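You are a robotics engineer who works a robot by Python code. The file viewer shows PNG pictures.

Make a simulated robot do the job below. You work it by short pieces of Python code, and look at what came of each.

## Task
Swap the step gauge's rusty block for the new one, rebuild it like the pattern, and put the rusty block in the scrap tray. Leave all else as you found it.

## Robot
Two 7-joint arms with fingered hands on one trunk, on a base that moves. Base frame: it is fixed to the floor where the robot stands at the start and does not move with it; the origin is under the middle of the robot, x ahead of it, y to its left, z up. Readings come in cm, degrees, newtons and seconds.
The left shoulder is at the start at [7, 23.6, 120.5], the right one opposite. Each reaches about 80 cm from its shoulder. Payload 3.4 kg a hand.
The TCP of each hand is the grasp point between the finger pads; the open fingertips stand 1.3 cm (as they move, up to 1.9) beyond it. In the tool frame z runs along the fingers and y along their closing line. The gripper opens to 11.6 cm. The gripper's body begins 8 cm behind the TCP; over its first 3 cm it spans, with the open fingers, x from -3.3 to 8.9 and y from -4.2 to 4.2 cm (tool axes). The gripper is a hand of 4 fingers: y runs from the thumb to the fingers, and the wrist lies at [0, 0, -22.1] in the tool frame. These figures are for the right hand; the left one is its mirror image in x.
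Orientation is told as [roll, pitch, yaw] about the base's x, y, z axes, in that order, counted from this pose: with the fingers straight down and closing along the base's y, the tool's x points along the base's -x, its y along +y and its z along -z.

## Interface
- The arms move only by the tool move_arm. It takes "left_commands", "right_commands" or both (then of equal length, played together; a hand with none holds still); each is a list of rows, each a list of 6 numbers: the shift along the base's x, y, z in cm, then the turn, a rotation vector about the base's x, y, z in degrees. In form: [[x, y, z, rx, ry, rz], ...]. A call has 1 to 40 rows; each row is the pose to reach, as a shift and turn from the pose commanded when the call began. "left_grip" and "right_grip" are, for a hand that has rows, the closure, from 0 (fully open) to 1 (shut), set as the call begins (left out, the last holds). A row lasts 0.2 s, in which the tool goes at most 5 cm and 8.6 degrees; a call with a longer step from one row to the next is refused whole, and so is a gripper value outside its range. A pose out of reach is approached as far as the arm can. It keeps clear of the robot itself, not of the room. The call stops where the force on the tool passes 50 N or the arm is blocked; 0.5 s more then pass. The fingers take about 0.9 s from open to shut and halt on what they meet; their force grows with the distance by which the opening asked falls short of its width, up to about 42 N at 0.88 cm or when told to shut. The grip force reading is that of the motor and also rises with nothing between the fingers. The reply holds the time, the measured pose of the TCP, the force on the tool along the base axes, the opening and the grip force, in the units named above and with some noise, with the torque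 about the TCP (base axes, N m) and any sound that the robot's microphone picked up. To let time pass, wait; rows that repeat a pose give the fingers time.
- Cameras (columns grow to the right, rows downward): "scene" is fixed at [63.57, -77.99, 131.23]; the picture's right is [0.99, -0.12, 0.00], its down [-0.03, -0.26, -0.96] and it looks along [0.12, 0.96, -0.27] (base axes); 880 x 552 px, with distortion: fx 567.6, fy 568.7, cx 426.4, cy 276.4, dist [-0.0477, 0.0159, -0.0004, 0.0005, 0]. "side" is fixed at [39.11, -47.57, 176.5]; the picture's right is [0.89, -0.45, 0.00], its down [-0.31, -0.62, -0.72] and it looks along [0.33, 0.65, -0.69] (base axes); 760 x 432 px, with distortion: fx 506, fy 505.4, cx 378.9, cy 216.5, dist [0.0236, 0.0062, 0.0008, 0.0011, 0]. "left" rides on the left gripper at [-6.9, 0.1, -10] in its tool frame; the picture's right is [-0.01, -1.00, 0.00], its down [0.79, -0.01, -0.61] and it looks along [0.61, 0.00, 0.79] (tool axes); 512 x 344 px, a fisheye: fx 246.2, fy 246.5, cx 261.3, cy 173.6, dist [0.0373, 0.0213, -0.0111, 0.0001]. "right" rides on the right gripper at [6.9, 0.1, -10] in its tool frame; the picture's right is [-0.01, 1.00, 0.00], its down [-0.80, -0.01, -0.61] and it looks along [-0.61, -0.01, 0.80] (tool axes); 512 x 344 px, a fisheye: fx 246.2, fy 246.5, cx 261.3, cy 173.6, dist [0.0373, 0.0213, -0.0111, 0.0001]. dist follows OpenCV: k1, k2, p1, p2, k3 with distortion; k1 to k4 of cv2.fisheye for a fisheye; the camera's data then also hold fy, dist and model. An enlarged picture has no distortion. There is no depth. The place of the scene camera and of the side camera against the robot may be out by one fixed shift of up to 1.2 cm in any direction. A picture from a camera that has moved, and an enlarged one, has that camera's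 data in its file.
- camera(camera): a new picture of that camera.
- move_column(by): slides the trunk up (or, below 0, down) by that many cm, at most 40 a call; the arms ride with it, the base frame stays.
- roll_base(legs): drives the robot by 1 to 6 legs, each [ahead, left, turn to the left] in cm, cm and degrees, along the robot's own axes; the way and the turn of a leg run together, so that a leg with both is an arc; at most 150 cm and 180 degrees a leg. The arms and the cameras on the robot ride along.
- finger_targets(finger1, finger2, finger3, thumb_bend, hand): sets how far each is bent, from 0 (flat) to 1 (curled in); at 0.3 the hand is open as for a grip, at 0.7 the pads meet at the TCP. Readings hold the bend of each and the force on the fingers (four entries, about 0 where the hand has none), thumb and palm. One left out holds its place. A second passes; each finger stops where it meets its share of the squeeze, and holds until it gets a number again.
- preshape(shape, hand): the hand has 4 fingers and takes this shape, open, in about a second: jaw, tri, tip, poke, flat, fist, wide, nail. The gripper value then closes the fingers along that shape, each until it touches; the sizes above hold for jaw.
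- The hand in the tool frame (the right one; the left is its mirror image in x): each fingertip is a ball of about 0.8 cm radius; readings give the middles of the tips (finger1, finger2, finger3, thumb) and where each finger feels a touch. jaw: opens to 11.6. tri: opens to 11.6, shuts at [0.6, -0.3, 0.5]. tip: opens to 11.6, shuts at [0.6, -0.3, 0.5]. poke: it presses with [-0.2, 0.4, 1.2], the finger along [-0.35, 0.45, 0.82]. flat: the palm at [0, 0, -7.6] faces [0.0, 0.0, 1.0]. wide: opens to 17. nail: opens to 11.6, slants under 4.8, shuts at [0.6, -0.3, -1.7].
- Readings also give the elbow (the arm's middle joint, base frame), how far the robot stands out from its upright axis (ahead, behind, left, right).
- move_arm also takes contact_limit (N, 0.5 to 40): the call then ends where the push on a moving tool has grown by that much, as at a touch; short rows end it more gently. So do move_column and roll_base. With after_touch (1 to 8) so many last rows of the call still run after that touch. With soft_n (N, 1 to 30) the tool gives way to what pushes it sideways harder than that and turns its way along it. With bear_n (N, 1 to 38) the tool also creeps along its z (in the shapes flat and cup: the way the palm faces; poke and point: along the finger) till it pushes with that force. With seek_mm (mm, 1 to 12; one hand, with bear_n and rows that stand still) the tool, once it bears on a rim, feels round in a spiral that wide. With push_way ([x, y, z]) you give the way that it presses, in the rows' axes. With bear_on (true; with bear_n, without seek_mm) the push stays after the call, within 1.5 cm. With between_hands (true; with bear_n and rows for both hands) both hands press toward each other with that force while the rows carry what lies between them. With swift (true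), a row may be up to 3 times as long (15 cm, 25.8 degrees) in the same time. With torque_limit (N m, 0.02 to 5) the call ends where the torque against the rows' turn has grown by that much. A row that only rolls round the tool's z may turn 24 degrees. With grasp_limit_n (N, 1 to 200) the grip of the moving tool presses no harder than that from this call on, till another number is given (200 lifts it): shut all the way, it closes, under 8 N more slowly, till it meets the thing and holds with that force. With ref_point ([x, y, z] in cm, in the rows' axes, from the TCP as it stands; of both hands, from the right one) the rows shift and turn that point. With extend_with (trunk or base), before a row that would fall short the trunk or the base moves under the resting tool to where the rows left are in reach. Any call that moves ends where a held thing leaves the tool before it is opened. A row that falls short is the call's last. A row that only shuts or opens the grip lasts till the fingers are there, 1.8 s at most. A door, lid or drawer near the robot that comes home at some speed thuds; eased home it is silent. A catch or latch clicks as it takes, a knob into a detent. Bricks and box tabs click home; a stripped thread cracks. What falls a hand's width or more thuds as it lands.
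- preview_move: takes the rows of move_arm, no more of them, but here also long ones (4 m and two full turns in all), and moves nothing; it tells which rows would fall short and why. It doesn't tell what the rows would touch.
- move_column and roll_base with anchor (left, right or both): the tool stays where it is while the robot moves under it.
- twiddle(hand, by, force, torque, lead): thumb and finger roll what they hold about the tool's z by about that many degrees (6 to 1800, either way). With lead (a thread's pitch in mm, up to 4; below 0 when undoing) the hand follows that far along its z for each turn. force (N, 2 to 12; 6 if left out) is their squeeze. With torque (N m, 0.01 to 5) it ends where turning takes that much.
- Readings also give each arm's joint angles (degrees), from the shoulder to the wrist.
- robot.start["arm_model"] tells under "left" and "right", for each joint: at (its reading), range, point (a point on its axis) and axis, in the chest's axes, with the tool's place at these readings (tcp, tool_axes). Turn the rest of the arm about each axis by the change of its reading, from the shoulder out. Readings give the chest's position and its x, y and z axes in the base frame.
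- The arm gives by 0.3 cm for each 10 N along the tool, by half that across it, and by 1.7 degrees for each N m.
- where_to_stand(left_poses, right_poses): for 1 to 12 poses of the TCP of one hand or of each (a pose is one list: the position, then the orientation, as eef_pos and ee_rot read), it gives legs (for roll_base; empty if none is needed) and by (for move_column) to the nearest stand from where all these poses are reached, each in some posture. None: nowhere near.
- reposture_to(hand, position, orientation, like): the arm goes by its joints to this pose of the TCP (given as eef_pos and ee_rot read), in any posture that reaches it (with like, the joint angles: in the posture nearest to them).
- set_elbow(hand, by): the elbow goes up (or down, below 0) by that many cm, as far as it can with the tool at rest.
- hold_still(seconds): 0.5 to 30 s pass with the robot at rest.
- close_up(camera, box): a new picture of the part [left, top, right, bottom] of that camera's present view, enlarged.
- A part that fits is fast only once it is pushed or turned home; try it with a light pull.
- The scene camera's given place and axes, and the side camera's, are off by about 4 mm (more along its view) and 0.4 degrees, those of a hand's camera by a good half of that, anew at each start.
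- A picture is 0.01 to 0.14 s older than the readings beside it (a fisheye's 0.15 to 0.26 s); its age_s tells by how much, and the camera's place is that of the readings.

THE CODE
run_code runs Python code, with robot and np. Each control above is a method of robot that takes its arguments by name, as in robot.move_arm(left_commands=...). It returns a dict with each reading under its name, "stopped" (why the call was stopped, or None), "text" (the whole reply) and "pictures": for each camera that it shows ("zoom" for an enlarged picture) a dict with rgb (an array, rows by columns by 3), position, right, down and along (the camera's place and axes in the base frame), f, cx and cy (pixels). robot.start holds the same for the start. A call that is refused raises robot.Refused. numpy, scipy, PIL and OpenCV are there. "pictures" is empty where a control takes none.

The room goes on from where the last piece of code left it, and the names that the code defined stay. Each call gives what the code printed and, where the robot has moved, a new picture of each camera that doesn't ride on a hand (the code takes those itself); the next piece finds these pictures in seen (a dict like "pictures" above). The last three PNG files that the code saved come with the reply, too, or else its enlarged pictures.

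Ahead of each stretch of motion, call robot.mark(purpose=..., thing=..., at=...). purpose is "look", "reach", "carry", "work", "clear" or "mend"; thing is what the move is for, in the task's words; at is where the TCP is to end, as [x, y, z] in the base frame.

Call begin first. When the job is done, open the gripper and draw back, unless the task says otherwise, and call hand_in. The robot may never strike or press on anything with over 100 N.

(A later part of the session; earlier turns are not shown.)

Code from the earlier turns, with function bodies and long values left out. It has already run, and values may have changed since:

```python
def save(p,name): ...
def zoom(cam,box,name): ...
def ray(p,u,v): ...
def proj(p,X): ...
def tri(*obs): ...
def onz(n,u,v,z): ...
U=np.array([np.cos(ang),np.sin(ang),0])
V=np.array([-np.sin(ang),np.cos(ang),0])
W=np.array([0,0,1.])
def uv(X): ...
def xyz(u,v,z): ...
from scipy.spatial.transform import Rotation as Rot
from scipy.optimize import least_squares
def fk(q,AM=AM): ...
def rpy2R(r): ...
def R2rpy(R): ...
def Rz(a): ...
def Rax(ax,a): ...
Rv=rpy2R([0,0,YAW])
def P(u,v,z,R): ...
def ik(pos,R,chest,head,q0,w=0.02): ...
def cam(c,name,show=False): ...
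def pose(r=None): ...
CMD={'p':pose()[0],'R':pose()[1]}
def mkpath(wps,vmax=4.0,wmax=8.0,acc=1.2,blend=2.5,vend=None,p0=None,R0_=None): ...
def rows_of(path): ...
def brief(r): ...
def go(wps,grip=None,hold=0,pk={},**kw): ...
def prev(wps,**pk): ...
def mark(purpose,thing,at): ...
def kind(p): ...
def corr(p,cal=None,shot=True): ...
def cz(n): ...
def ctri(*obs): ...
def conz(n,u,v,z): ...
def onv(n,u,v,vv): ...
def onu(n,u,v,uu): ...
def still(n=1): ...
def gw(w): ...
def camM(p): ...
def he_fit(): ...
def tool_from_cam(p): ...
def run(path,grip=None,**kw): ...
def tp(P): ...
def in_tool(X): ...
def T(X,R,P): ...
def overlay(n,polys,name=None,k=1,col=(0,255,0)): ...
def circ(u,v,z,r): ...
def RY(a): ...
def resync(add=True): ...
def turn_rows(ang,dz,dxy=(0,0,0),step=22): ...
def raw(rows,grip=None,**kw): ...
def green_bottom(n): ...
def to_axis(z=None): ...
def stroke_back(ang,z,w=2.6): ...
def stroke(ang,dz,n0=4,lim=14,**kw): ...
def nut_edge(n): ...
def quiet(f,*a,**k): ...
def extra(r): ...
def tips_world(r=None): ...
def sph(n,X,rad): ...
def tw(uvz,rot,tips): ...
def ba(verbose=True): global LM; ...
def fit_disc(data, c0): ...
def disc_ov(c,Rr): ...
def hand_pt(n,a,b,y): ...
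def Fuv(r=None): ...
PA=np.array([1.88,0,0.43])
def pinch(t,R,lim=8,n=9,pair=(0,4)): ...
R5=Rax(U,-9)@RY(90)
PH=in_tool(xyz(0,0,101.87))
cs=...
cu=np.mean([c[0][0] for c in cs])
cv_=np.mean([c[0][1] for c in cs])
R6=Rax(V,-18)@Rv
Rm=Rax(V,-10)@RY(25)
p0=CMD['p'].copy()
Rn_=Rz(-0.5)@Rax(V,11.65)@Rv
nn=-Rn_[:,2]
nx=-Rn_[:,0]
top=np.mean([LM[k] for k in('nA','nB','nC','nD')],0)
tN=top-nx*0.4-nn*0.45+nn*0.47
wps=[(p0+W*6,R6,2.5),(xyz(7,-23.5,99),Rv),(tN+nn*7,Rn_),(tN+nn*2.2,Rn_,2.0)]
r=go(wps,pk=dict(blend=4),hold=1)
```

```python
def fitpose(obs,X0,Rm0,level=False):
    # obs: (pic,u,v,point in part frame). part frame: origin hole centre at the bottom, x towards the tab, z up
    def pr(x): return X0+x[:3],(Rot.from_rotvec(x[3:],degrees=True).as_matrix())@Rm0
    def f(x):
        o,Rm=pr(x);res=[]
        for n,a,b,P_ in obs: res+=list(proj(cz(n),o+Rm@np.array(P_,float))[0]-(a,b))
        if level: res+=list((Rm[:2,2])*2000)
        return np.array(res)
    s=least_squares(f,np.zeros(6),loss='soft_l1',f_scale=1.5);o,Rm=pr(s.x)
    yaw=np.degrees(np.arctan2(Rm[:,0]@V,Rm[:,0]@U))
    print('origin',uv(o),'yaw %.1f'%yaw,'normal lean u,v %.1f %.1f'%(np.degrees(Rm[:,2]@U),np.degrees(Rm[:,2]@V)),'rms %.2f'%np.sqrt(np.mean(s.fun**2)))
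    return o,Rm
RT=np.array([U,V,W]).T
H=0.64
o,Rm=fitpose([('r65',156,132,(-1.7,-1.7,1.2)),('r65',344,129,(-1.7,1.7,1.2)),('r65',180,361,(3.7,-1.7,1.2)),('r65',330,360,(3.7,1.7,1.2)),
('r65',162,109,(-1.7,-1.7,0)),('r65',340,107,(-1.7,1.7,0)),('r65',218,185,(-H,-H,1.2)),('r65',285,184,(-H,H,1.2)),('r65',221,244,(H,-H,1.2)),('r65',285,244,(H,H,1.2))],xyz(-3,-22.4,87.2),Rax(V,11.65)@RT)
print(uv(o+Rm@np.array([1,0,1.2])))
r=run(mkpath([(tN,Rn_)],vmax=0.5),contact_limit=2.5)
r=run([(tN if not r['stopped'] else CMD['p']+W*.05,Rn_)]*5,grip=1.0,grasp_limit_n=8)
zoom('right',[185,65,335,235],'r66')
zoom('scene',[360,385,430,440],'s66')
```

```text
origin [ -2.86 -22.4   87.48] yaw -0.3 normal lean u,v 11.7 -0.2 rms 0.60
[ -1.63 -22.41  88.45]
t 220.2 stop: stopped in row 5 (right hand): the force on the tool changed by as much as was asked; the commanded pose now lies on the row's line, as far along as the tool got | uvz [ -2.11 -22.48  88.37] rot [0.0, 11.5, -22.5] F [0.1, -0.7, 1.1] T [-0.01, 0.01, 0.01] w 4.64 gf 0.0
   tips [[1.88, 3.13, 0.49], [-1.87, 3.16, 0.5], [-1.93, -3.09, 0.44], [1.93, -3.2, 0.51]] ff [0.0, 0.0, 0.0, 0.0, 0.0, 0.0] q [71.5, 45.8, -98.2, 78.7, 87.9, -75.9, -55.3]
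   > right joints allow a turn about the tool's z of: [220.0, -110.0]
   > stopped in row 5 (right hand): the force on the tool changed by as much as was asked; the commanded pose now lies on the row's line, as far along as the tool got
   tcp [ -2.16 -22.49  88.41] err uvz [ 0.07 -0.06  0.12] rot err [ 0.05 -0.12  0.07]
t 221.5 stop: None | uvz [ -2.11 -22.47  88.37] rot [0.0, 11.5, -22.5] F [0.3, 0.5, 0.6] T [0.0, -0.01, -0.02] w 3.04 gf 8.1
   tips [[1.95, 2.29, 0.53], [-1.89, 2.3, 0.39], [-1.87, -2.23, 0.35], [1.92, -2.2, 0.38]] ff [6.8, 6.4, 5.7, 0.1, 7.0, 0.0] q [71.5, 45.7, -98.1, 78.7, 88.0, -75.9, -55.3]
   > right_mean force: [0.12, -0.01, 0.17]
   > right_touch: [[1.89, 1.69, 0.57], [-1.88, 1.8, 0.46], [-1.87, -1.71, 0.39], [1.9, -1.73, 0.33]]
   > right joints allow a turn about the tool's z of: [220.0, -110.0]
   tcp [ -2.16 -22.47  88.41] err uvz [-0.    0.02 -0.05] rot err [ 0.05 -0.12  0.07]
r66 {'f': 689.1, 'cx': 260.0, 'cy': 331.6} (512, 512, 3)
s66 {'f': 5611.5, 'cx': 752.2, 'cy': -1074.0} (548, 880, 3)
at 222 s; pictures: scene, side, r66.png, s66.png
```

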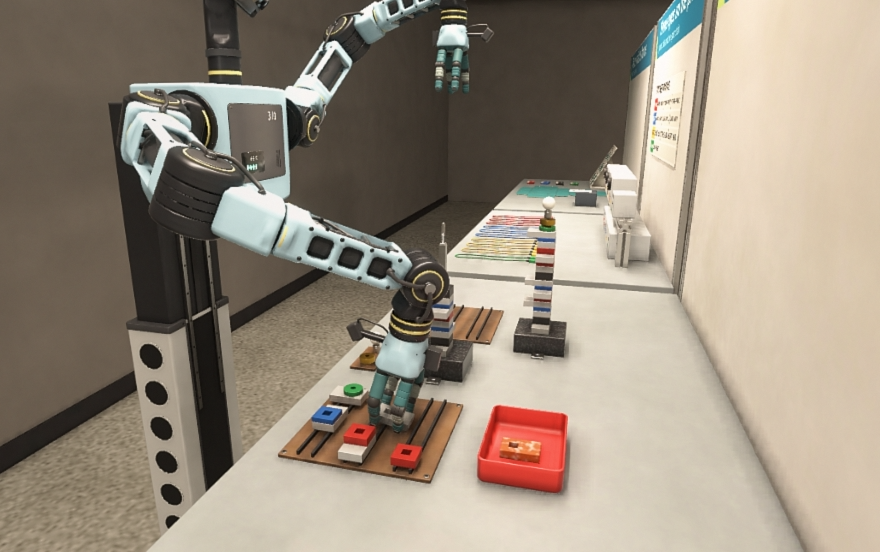

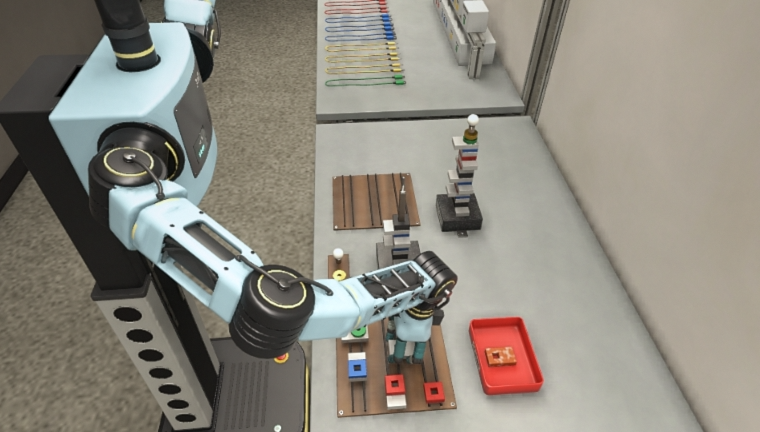

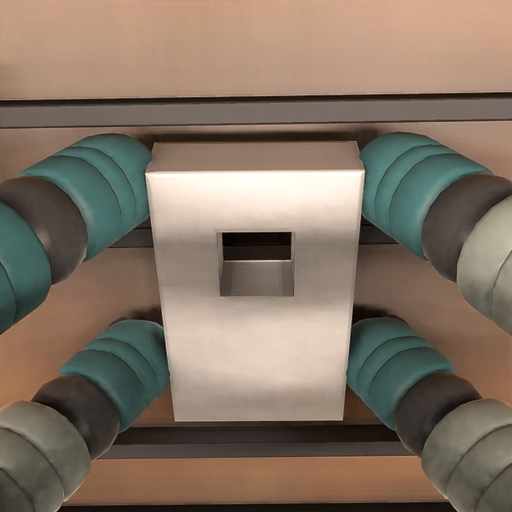

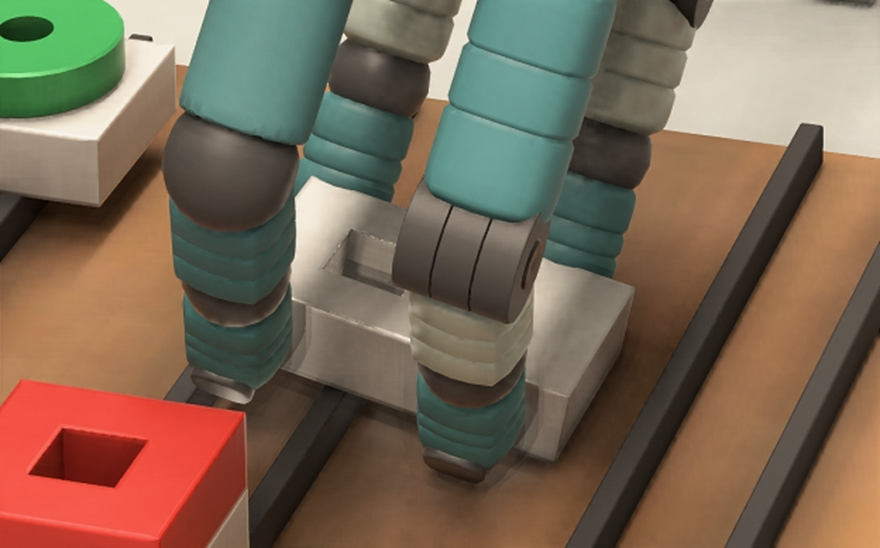

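```python
oN=top-nx*1.0-nn*1.2
PH=in_tool(oN);print(PH)
p0=CMD['p'].copy();R_=CMD['R'].copy()
R90=RY(90)
wps=[(p0+W*2.5,R_,1.2),(xyz(0,-20.5,92.5),Rax(V,4)@RY(35)),(T(xyz(3.0,-17.4,90.5),R90,PH),RY(82)),(T(xyz(3.0,-17.4,88.0),R90,PH),R90,1.5)]
prev(wps,blend=2.5,vmax=2.5,wmax=7)
mark('carry',"new block",T(xyz(3.0,-17.4,87.17),R90,PH))
r=go(wps,pk=dict(blend=2.5,vmax=2.5,wmax=7))
print(tp(PH))
zoom('right',[185,65,335,235],'r67')
zoom('scene',[390,375,460,430],'s67')
```

```text
[0.642 0.039 1.345]
every row is in reach
right fingertips at the last pose, as now bent (base frame): [[72.1, 2.0, 89.0], [73.6, 5.5, 89.0], [77.7, 3.8, 89.0], [76.3, 0.3, 89.0]]
t 225.5 stop: None | uvz [  3.16 -16.74  89.36] rot [0.1, 0.4, 67.7] F [0.0, 0.4, -1.9] T [-0.02, -0.02, 0.02] w 3.06 gf 8.6
   tips [[1.95, 2.29, 0.53], [-1.89, 2.3, 0.39], [-1.87, -2.23, 0.35], [1.92, -2.2, 0.38]] ff [7.3, 6.5, 6.4, 0.1, 7.6, 0.0] q [74.5, 38.3, -99.7, 78.2, 81.0, -69.1, -136.3]
   > right_touch: [[1.89, 1.64, 0.48], [-1.92, 1.73, 0.36], [-1.9, -1.7, 0.41], [1.9, -1.69, 0.45]]
   > right joints allow a turn about the tool's z of: [310.0, -30.0]
   tcp [  3.09 -16.73  89.4 ] err uvz [0.05 0.02 0.06] rot err [-0.45  0.14 -0.23]
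[  3.04 -17.39  88.06]
r67 {'f': 689.1, 'cx': 260.0, 'cy': 331.6} (512, 512, 3)
s67 {'f': 5628.9, 'cx': 453.9, 'cy': -978.1} (548, 880, 3)
at 225 s; pictures: scene, side, r67.png, s67.png
```

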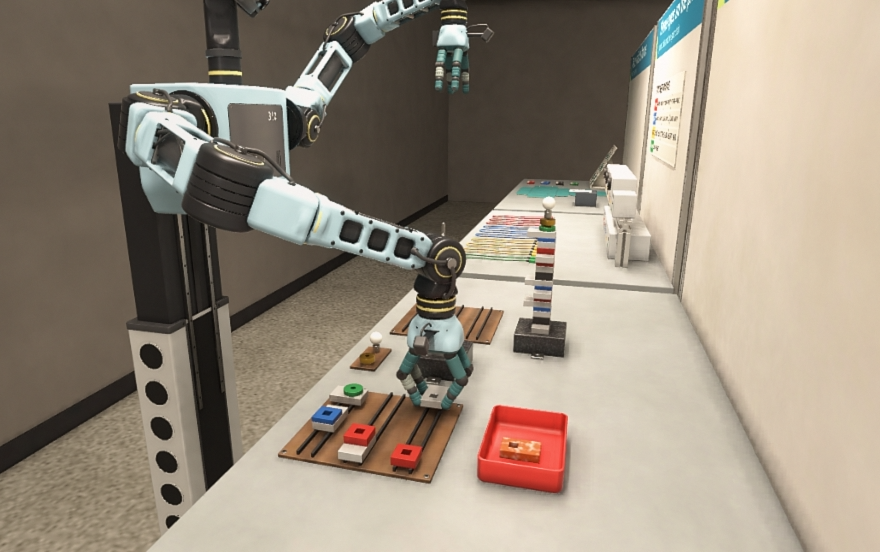

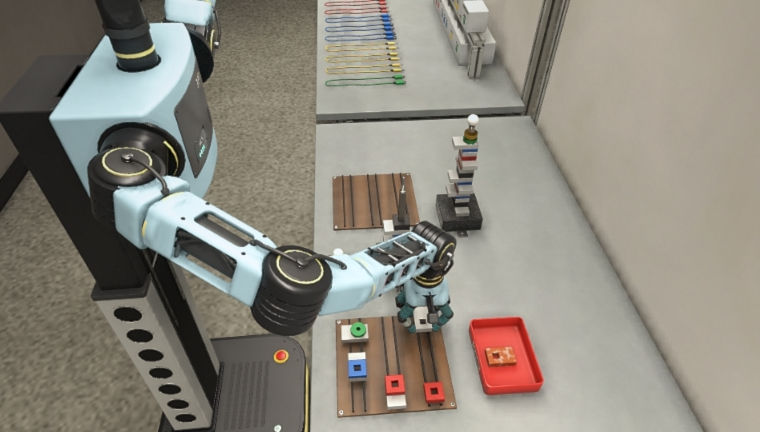

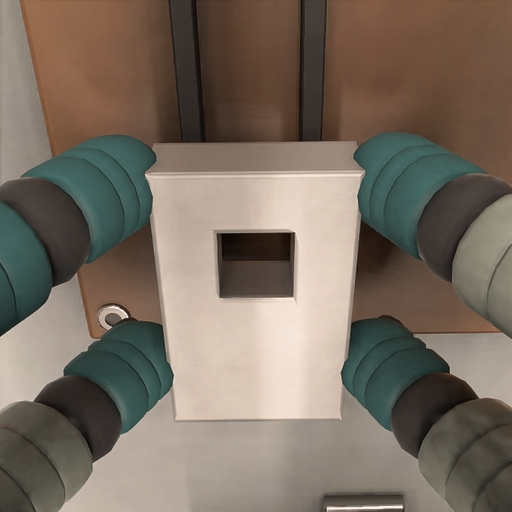

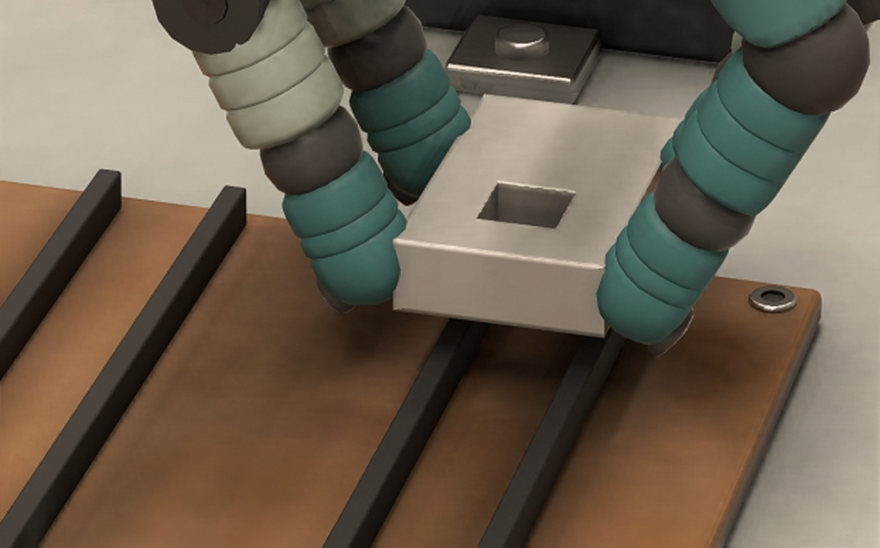

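```python
r=run([(T(xyz(3.0,-17.4,z),R90,PH),R90) for z in (87.7,87.45,87.3,87.15,87.0,86.85)],contact_limit=2.4)
print(tp(PH))
assert r['stopped'] and tp(PH)[2]<87.45
mark('clear',"new block",CMD['p']+W*3)
r=run(still(1),grip=gw(4.6))
zoom('right',[185,65,335,235],'r68')
zoom('scene',[380,435,435,480],'s68')
zoom('side',[415,375,455,410],'d68')
p0=CMD['p'].copy()
wps=[(p0+W*3,R90,2.0),(xyz(3.15,-31.9,92.5),R90),(xyz(3.15,-31.9,88.2),R90,2.0)]
prev(wps)
```

```text
t 227.4 stop: stopped in row 6 (right hand): the force on the tool changed by as much as was asked; the commanded pose now lies on the row's line, as far along as the tool got | uvz [  2.85 -16.86  88.55] rot [-0.1, -0.2, 67.7] F [-0.3, -0.6, -0.8] T [0.02, -0.01, 0.04] w 3.06 gf 8.0
   tips [[1.95, 2.29, 0.53], [-1.89, 2.3, 0.39], [-1.87, -2.23, 0.35], [1.92, -2.2, 0.38]] ff [7.4, 6.9, 6.6, 0.0, 7.6, 0.1] q [73.3, 38.3, -99.5, 77.6, 80.6, -67.6, -136.8]
   > right_touch: [[1.87, 1.7, 0.49], [-1.87, 1.72, 0.36], [-1.91, -1.69, 0.37], [1.91, -1.67, 0.42]]
   > right joints allow a turn about the tool's z of: [310.0, -30.0]
   > stopped in row 6 (right hand): the force on the tool changed by as much as was asked; the commanded pose now lies on the row's line, as far along as the tool got
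   tcp [  2.89 -16.86  88.54] err uvz [-0.14 -0.1   0.35] rot err [ 0.16 -0.12 -0.26]
[  2.86 -17.5   87.2 ]
t 228.4 stop: None | uvz [  2.86 -16.84  88.58] rot [-0.2, -0.2, 67.7] F [0.3, -0.3, -0.1] T [0.0, -0.01, 0.01] w 4.63 gf 0.0
   tips [[1.85, 3.11, 0.57], [-1.97, 3.13, 0.39], [-1.89, -3.1, 0.35], [1.88, -3.12, 0.36]] ff [0.0, 0.0, 0.0, 0.1, 0.0, 0.0] q [73.3, 38.3, -99.6, 77.6, 80.6, -67.6, -136.8]
   > right_mean force: [-0.18, 0.02, -0.23]
   > right joints allow a turn about the tool's z of: [310.0, -30.0]
   tcp [  2.9  -16.84  88.57] err uvz [0.   0.01 0.03] rot err [-0.02 -0.08 -0.  ]
r68 {'f': 689.1, 'cx': 260.0, 'cy': 331.6} (512, 512, 3)
s68 {'f': 6822.2, 'cx': 668.8, 'cy': -1910.8} (548, 880, 3)
d68 {'f': 6331.9, 'cx': -318.1, 'cy': -1978.4} (434, 760, 3)
every row is in reach
right fingertips at the last pose, as now bent (base frame): [[65.9, -11.7, 87.6], [67.3, -8.2, 87.7], [73.1, -10.5, 87.7], [71.6, -14.0, 87.7]]
at 228 s; pictures: scene, side, r68.png, s68.png, d68.png
```

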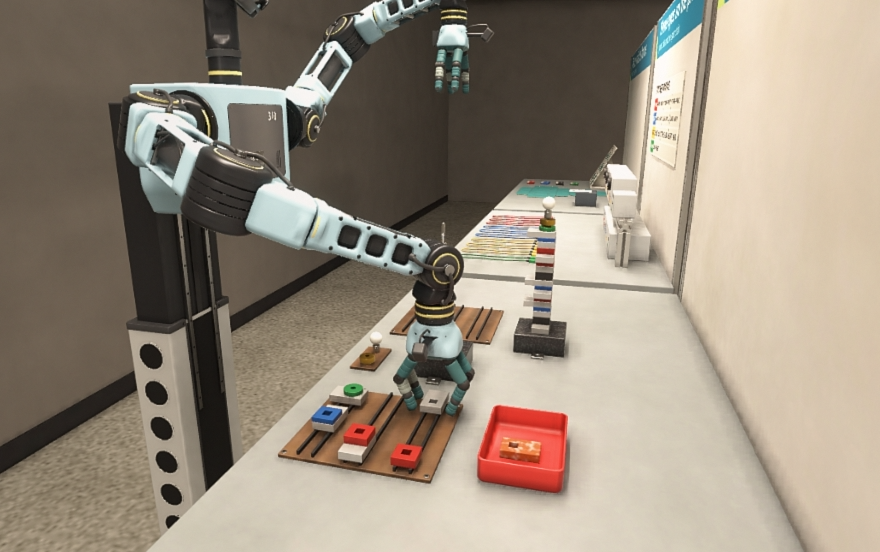

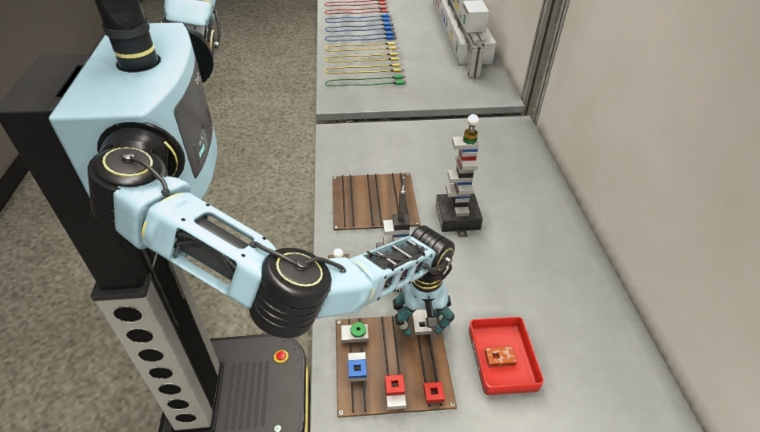

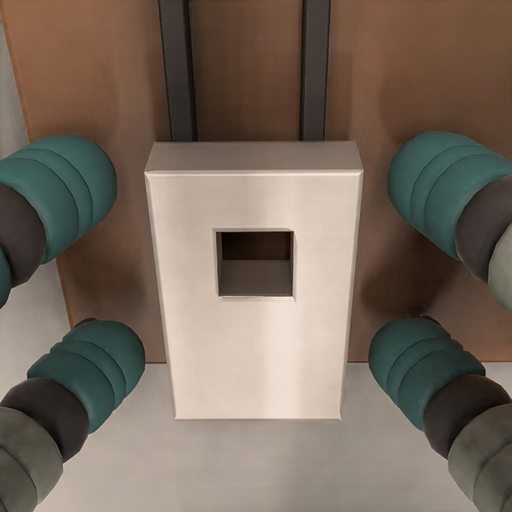

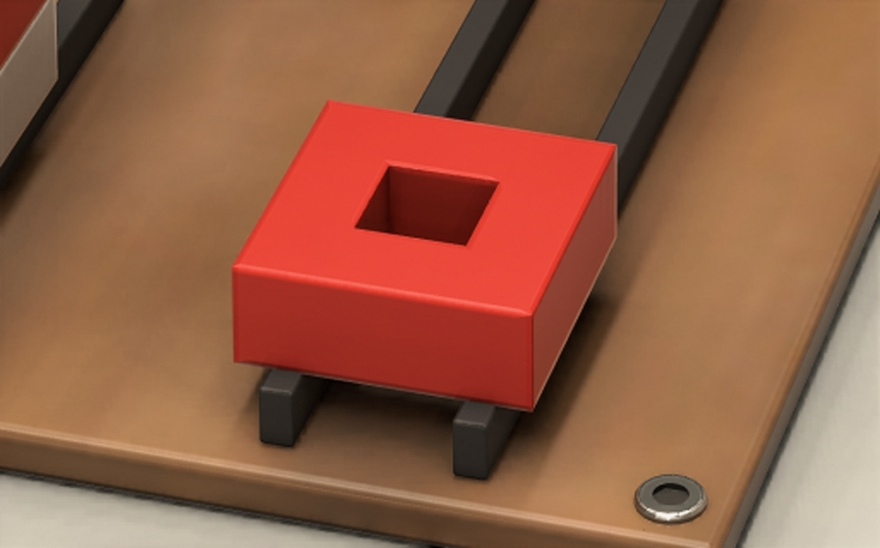

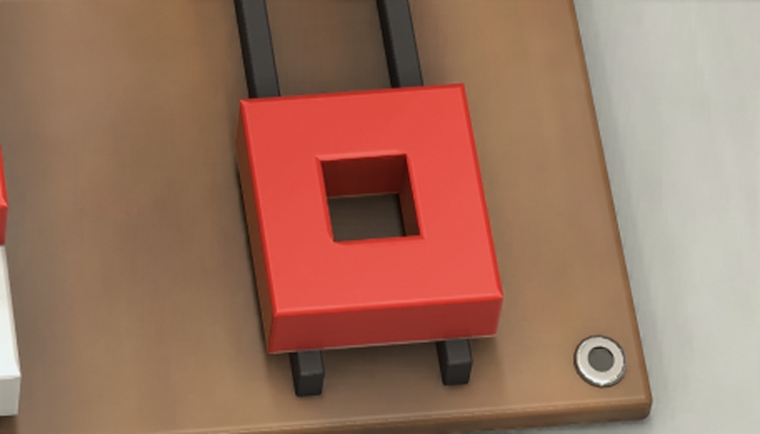

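```python
oD,RD=fitpose([('s68',233,266,(-1.7,-1.7,1.2)),('s68',533,317,(1.7,-1.7,1.2)),('s68',616,145,(1.7,1.7,1.2)),('s68',329,100,(-1.7,1.7,1.2)),('s68',234,362,(-1.7,-1.7,0)),('s68',533,410,(1.7,-1.7,0)),
('d68',274,311,(-1.7,-1.7,1.2)),('d68',503,296,(1.7,-1.7,1.2)),('d68',464,84,(1.7,1.7,1.2)),('d68',240,100,(-1.7,1.7,1.2))],xyz(3.1,-31.9,87.17),RT,level=True)
RTV=Rz(90)@RT
oN,RN=fitpose([('r68',145,172,(-1.7,1.7,1.2)),('r68',364,171,(-1.7,-1.7,1.2)),('r68',175,419,(3.7,1.7,1.2))[:3]+((3.7,-1.7,1.2),),('r68',341,420,(3.7,1.7,1.2))][2:]+[('r68',145,172,(-1.7,-1.7,1.2)),('r68',364,171,(-1.7,1.7,1.2)),('r68',154,142,(-1.7,-1.7,0)),('r68',357,141,(-1.7,1.7,0))],xyz(2.9,-17.5,87.17),RTV,level=True)
d=uv(oD)
wps=[(p0+W*3,R90,2.0),(xyz(d[0],d[1],92.8),R90),(xyz(d[0],d[1],88.25),R90,1.5)]
mark('reach',"step gauge's lower red spacer",wps[-1][0])
r=go(wps,hold=1)
zoom('right',[185,65,335,235],'r69')
zoom('scene',[375,425,445,485],'s69')
```

```text
origin [  2.98 -31.95  87.17] yaw 0.0 normal lean u,v 0.0 0.0 rms 1.09
origin [  2.96 -17.43  87.39] yaw 89.6 normal lean u,v 0.0 0.0 rms 0.64
t 231.1 stop: None | uvz [  3.14 -32.01  88.15] rot [0.3, 0.2, 68.0] F [-0.3, 0.7, -0.2] T [0.01, 0.0, -0.01] w 4.63 gf 0.1
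   tips [[1.85, 3.11, 0.57], [-1.97, 3.13, 0.39], [-1.89, -3.1, 0.35], [1.88, -3.12, 0.36]] ff [0.0, 0.0, 0.0, 0.1, 0.0, 0.0] q [71.3, 51.8, -97.4, 70.2, 86.2, -65.6, -159.5]
   > right joints allow a turn about the tool's z of: [330.0, -10.0]
   tcp [  3.06 -31.99  88.11] err uvz [ 0.08 -0.04 -0.14] rot err [-0.15  0.33  0.1 ]
r69 {'f': 689.1, 'cx': 260.0, 'cy': 331.6} (512, 512, 3)
s69 {'f': 5114.3, 'cx': 589.1, 'cy': -1341.4} (548, 880, 3)
at 231 s; pictures: scene, side, r69.png, s69.png
```

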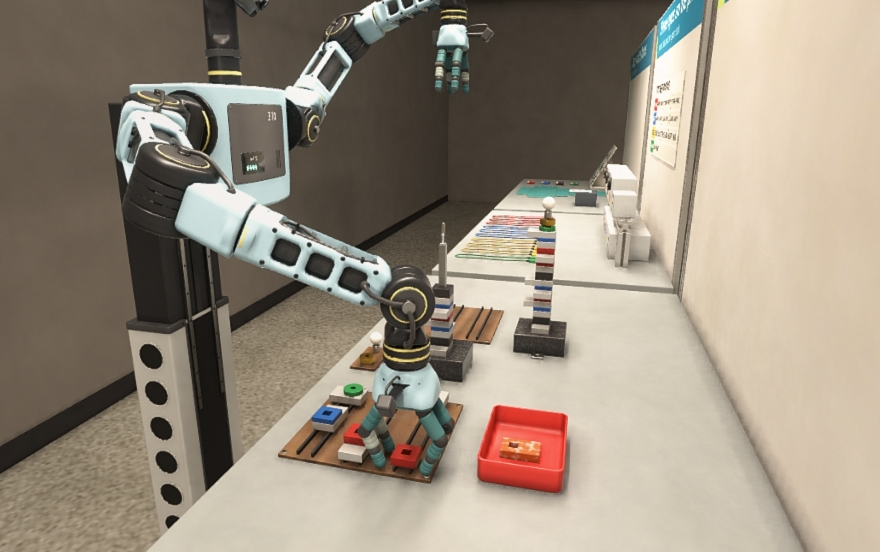

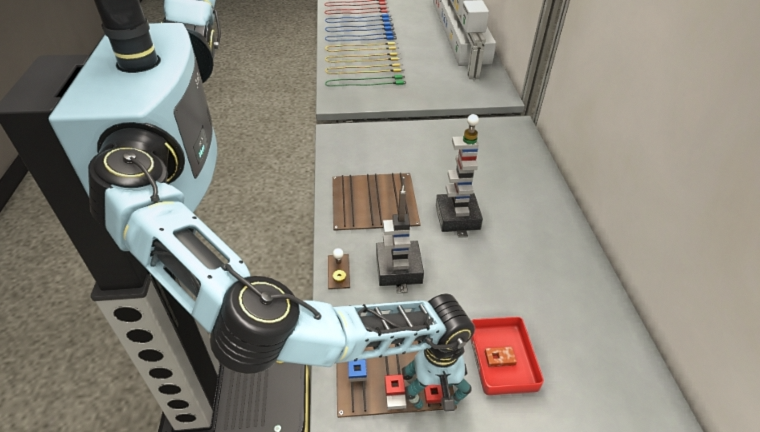

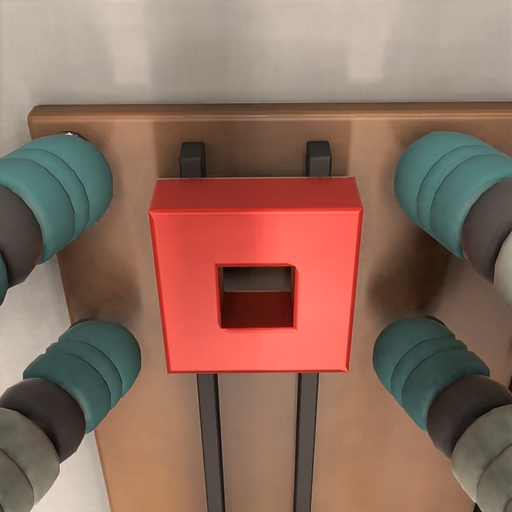

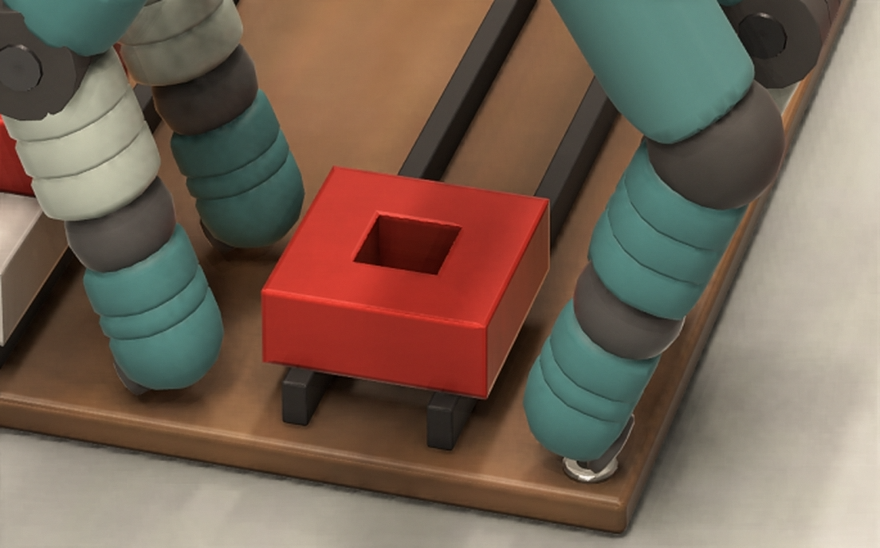

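```python
pts=[conz('r69',a,b,88.37) for a,b in [(149,211),(363,209),(167,373),(350,372)]];print(pts,np.mean(pts,0),uv(CMD['p']))
pts=[conz('r68',a,b,88.37) for a,b in [(145,172),(364,171),(175,419),(341,420)]];print(pts)
overlay('s69',[sph('s69',x,.8) for x in tips_world()])
overlay('r69',[sph('r69',x,.8) for x in tips_world()],k=2)
```

```text
[array([  4.68, -33.7 ,  88.37]), array([  1.31, -33.71,  88.37]), array([  4.69, -30.36,  88.37]), array([  1.27, -30.34,  88.37])] [  2.987 -32.027  88.37 ] [  3.06 -31.99  88.11]
[array([  4.69, -19.04,  88.37]), array([  1.2 , -19.01,  88.37]), array([  4.71, -13.56,  88.37]), array([  1.26, -13.49,  88.37])]
at 231 s; pictures: s69_o.png, r69_o.png
```

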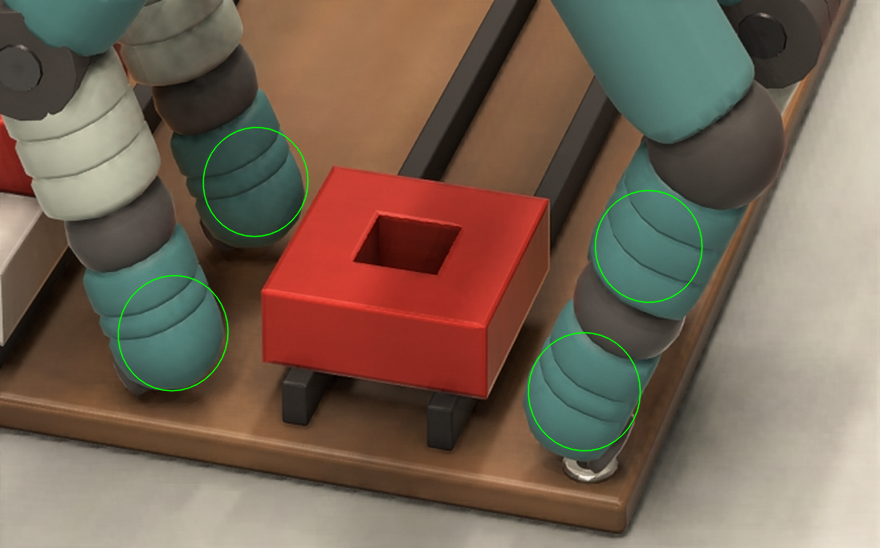

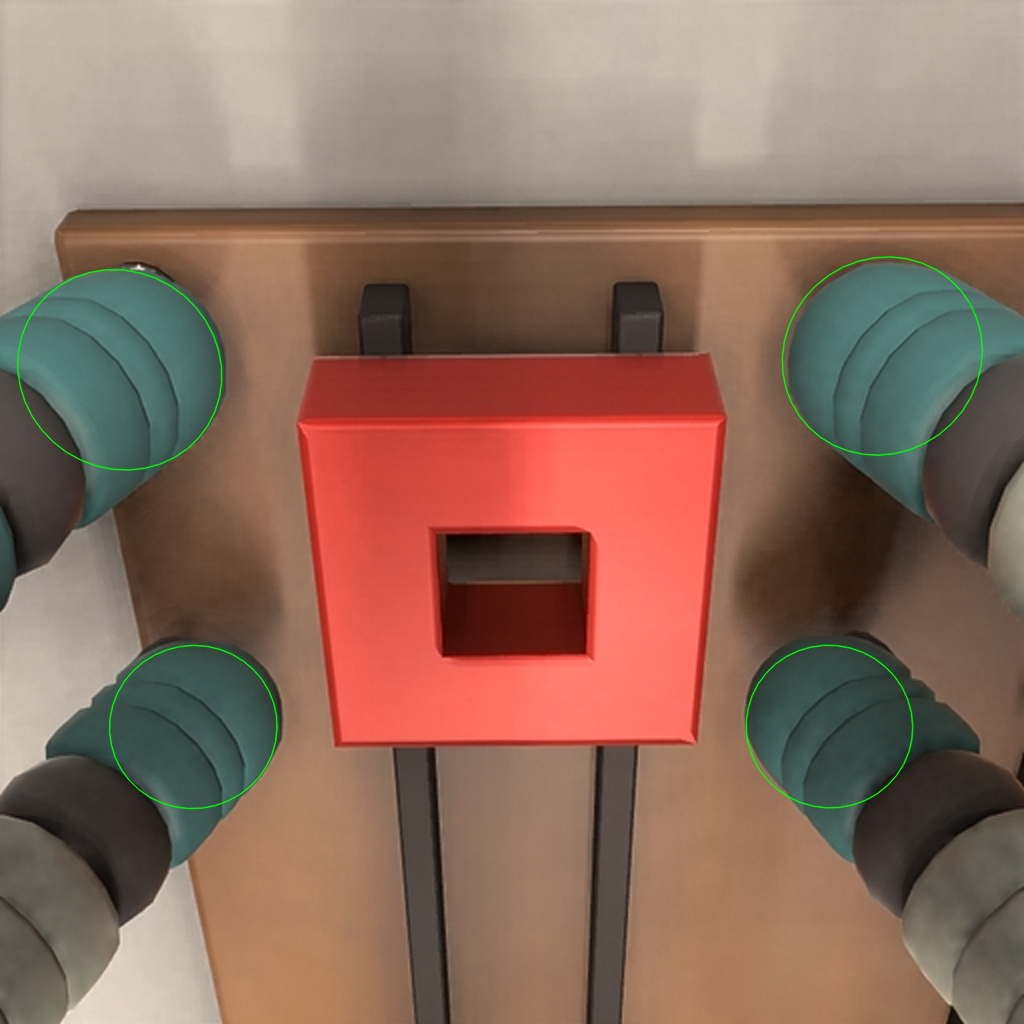

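```python
r=run([(xyz(3.0,-32.0,88.2),R90)]*5,grip=1.0,grasp_limit_n=6)
zoom('right',[185,65,335,235],'r70')
pts=[conz('r70',a,b,88.37) for a,b in [(149,211),(363,209),(167,373),(350,372)]]
PH=in_tool(xyz(2.99,-32.0,87.17));print(PH,r['right_finger forces'])
assert sorted(r['right_finger forces'])[-4]>2
p0=CMD['p'].copy()
Rt=RY(89.6)
wps=[(p0+W*2.2,R90,0.8),(T(xyz(2.96,-17.4,89.6),Rt,PH),Rt),(T(xyz(2.96,-17.4,88.75),Rt,PH),Rt,0.6)]
mark('carry',"step gauge's lower red spacer",T(xyz(2.96,-17.4,88.37),Rt,PH))
r=go(wps,pk=dict(blend=1.2,vmax=1.5,acc=.4),hold=1)
print(tp(PH))
zoom('right',[185,65,335,235],'r71')
zoom('scene',[400,375,460,425],'s71')
zoom('side',[400,305,445,345],'d71')
```

```text
t 232.8 stop: None | uvz [  3.15 -31.81  88.26] rot [-0.1, 0.0, 67.9] F [0.1, -0.1, 1.6] T [-0.02, 0.03, 0.01] w 2.27 gf 4.7
   tips [[1.89, 1.46, 0.25], [-1.92, 1.55, 0.32], [-1.93, -1.71, 0.33], [1.95, -1.64, 0.37]] ff [1.9, 1.4, 0.8, 0.1, 1.6, 0.0] q [71.3, 52.3, -97.3, 71.0, 85.9, -65.2, -159.2]
   > right_mean force: [-0.27, 0.26, 0.34]
   > right_touch: [[1.71, 1.19, 0.77], [-1.56, 1.1, 0.55], [-1.44, -1.33, 0.46], [1.59, -1.17, 0.6]]
   > right joints allow a turn about the tool's z of: [330.0, -10.0]
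   tcp [  3.07 -31.86  88.3 ] err uvz [0.07 0.14 0.1 ] rot err [ 0.02 -0.07  0.04]
r70 {'f': 689.1, 'cx': 260.0, 'cy': 331.6} (512, 512, 3)
[0.137 0.079 1.13 ] [1.9, 1.4, 0.8, 0.1, 1.6, 0.0]
Traceback (most recent call last):
  File "code77", line 6, in <module>
    assert sorted(r['right_finger forces'])[-4]>2
           ^^^^^^^^^^^^^^^^^^^^^^^^^^^^^^^^^^^^^^
AssertionError
at 233 s; pictures: scene, side, r70.png
```

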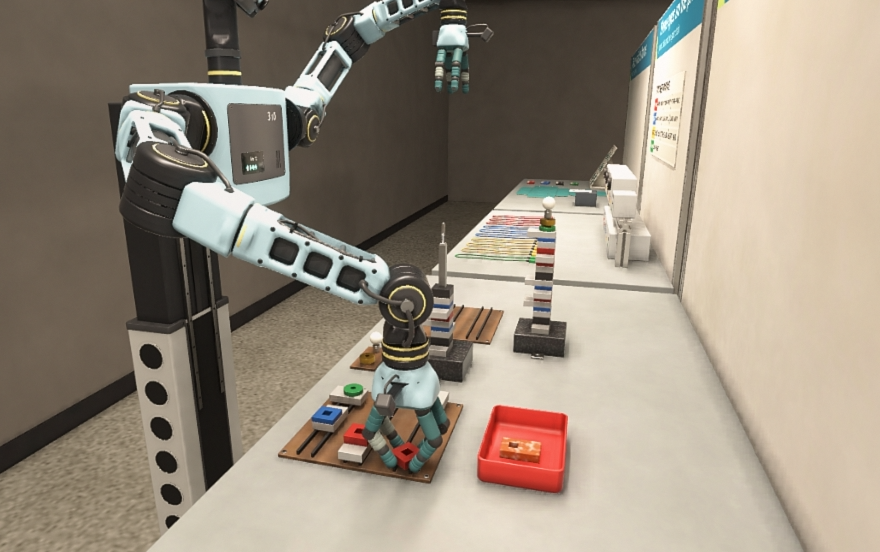

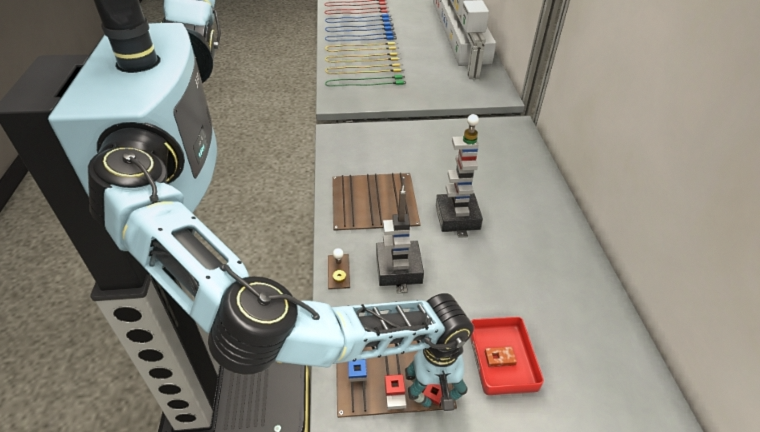

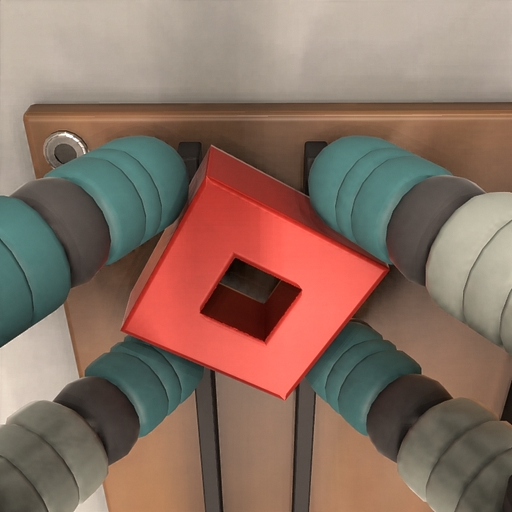

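```python
mark('mend',"step gauge's lower red spacer",CMD['p'])
r=run([(CMD['p']+W*0.1,R90)],grip=gw(4.8))
zoom('right',[185,65,335,235],'r72')
zoom('scene',[380,435,435,480],'s72')
```

```text
t 233.7 stop: None | uvz [  3.18 -31.85  88.29] rot [-0.1, -0.1, 67.9] F [0.4, 0.5, -0.5] T [-0.01, 0.02, 0.03] w 4.3 gf 0.0
   tips [[1.87, 3.0, 0.48], [-1.89, 2.79, 0.45], [-1.89, -2.77, 0.48], [2.02, -2.94, 0.5]] ff [0.1, 0.0, 0.0, 0.1, 0.0, 0.1] q [71.4, 52.5, -97.3, 71.1, 85.9, -65.3, -159.2]
   > right joints allow a turn about the tool's z of: [330.0, -10.0]
   tcp [  3.09 -31.89  88.33] err uvz [ 0.02 -0.03 -0.07] rot err [ 0.08 -0.07  0.05]
r72 {'f': 689.1, 'cx': 260.0, 'cy': 331.6} (512, 512, 3)
s72 {'f': 6822.2, 'cx': 668.8, 'cy': -1910.8} (548, 880, 3)
at 234 s; pictures: scene, side, r72.png, s72.png
```

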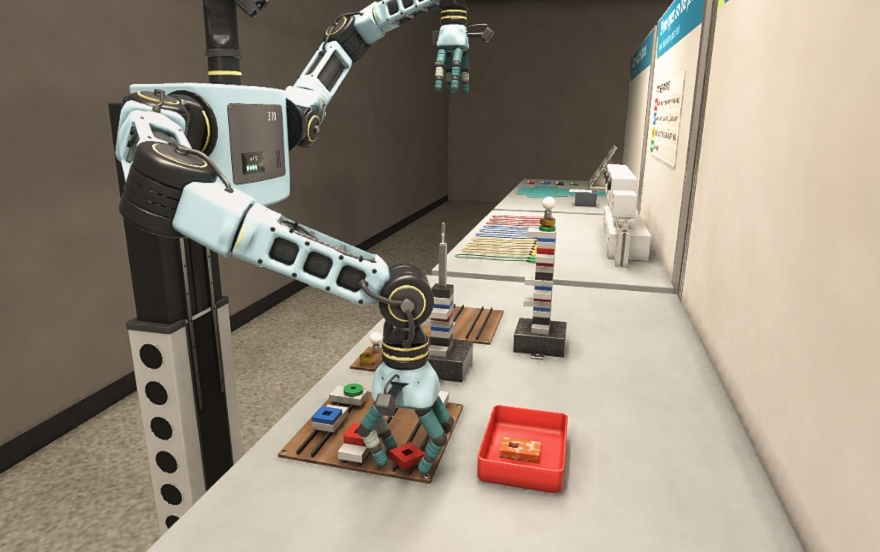

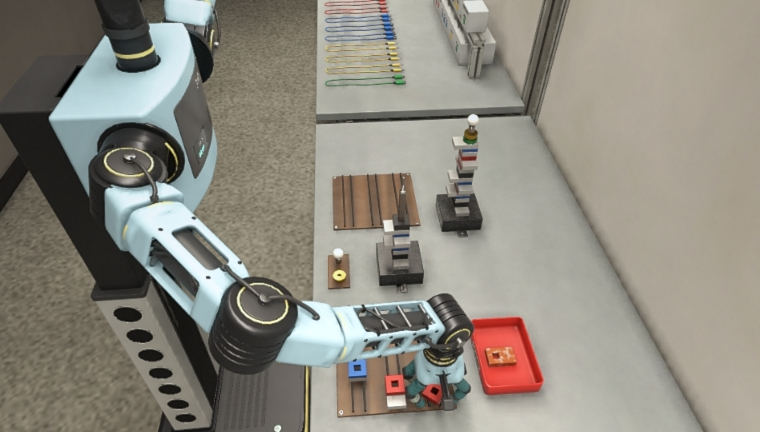

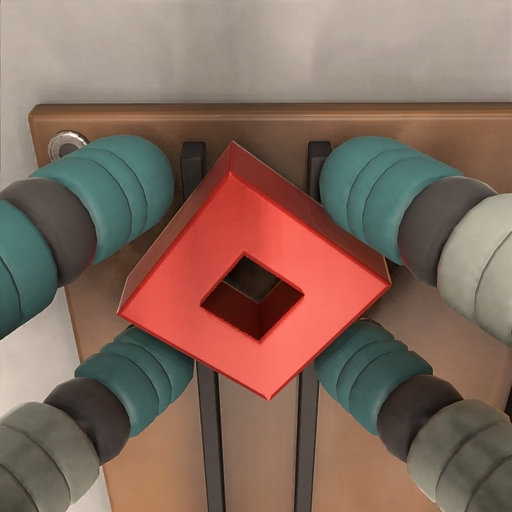

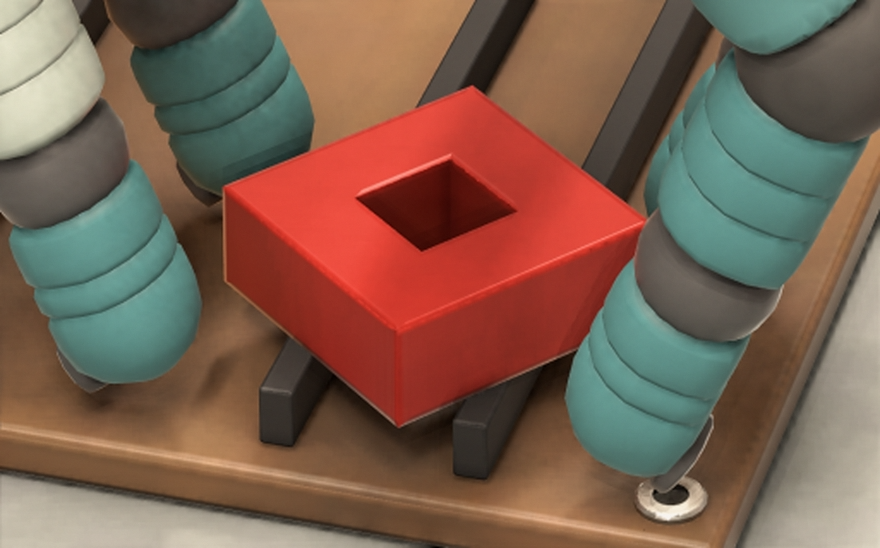

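```python
oD,RD=fitpose([('s72',224,187,(-1.7,-1.7,1.2)),('s72',398,331,(1.7,-1.7,1.2)),('s72',645,219,(1.7,1.7,1.2)),('s72',473,86,(-1.7,1.7,1.2)),('s72',225,282,(-1.7,-1.7,0)),('s72',400,427,(1.7,-1.7,0))],xyz(3,-31.95,87.17),Rz(-37)@RT,level=True)
print([conz('s72',a,b,88.37) for a,b in [(224,187),(398,331),(645,219),(473,86)]],np.mean([conz('s72',a,b,88.37) for a,b in [(224,187),(398,331),(645,219),(473,86)]],0))
pts=np.array([conz('r72',a,b,88.37) for a,b in [(229,171),(391,285),(270,400),(117,314)]]);print(pts,pts.mean(0))
cD=np.mean([conz('s72',a,b,88.37) for a,b in [(224,187),(398,331),(645,219),(473,86)]],0)
yD=np.degrees(np.arctan2(RD[:,0]@V,RD[:,0]@U))
R7=Rax(U,10)@RY(90);R7p=Rz(yD)@R7
print(R7[:,2]@V,[uv(T(xyz(cD[0],cD[1],87.75),R7p,PA)+R7p@np.array(q)) for q in [(-1.88,.5,.4),(-1.88,3,.5),(-1.88,-3,.5),(1.88,3,.5),(1.88,-3,.5)]])
p0=CMD['p'].copy()
t=T(xyz(cD[0],cD[1],87.78),R7p,PA)
wps=[(p0+W*2.3,R90,1.5),(t+W*2.0,R7p),(t,R7p,1.0)]
prev(wps,blend=1.0)
mark('reach',"step gauge's lower red spacer",t)
r=go(wps,pk=dict(blend=1.0,vmax=2.0),hold=1)
print(tp(PA))
zoom('right',[185,20,335,200],'r73')
zoom('scene',[375,425,445,485],'s73')
```

```text
origin [  2.92 -31.48  86.87] yaw -37.6 normal lean u,v -0.0 -0.0 rms 1.58
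[array([  0.7 , -32.23,  88.37]), array([  3.37, -34.31,  88.37]), array([  5.37, -31.57,  88.37]), array([  2.77, -29.54,  88.37])] [  3.053 -31.912  88.37 ]
[[  3.42 -34.22  88.37]
 [  0.67 -32.07  88.37]
 [  2.77 -29.35  88.37]
 [  5.53 -31.48  88.37]] [  3.098 -31.78   88.37 ]
0.17364817766693036 [array([  4.91, -28.68,  88.43]), array([  2.94, -27.14,  88.33]), array([  7.7 , -30.8 ,  88.33]), array([  0.68, -30.07,  87.68]), array([  5.44, -33.73,  87.68])]
every row is in reach
right fingertips at the last pose, as now bent (base frame): [[67.7, -8.6, 87.8], [71.0, -6.8, 88.5], [73.8, -11.6, 88.5], [70.7, -13.7, 87.7]]
t 236.2 stop: None | uvz [  3.98 -30.56  88.39] rot [0.0, -10.0, 30.4] F [0.2, 0.7, 0.0] T [0.01, -0.01, 0.04] w 4.8 gf 0.1
   tips [[1.95, 3.22, 0.48], [-1.89, 3.19, 0.38], [-1.9, -3.22, 0.55], [1.92, -3.24, 0.45]] ff [0.0, 0.0, 0.0, 0.1, 0.0, 0.0] q [69.0, 56.5, -94.4, 74.2, 90.5, -57.3, -125.3]
   > right joints allow a turn about the tool's z of: [290.0, -40.0]
   tcp [  4.01 -30.55  88.48] err uvz [-0.13 -0.04 -0.05] rot err [-0.05 -0.07  0.03]
[  2.93 -31.96  87.73]
r73 {'f': 611.3, 'cx': 259.7, 'cy': 444.1} (512, 512, 3)
s73 {'f': 5114.3, 'cx': 589.1, 'cy': -1341.4} (548, 880, 3)
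at 236 s; pictures: scene, side, r73.png, s73.png
```

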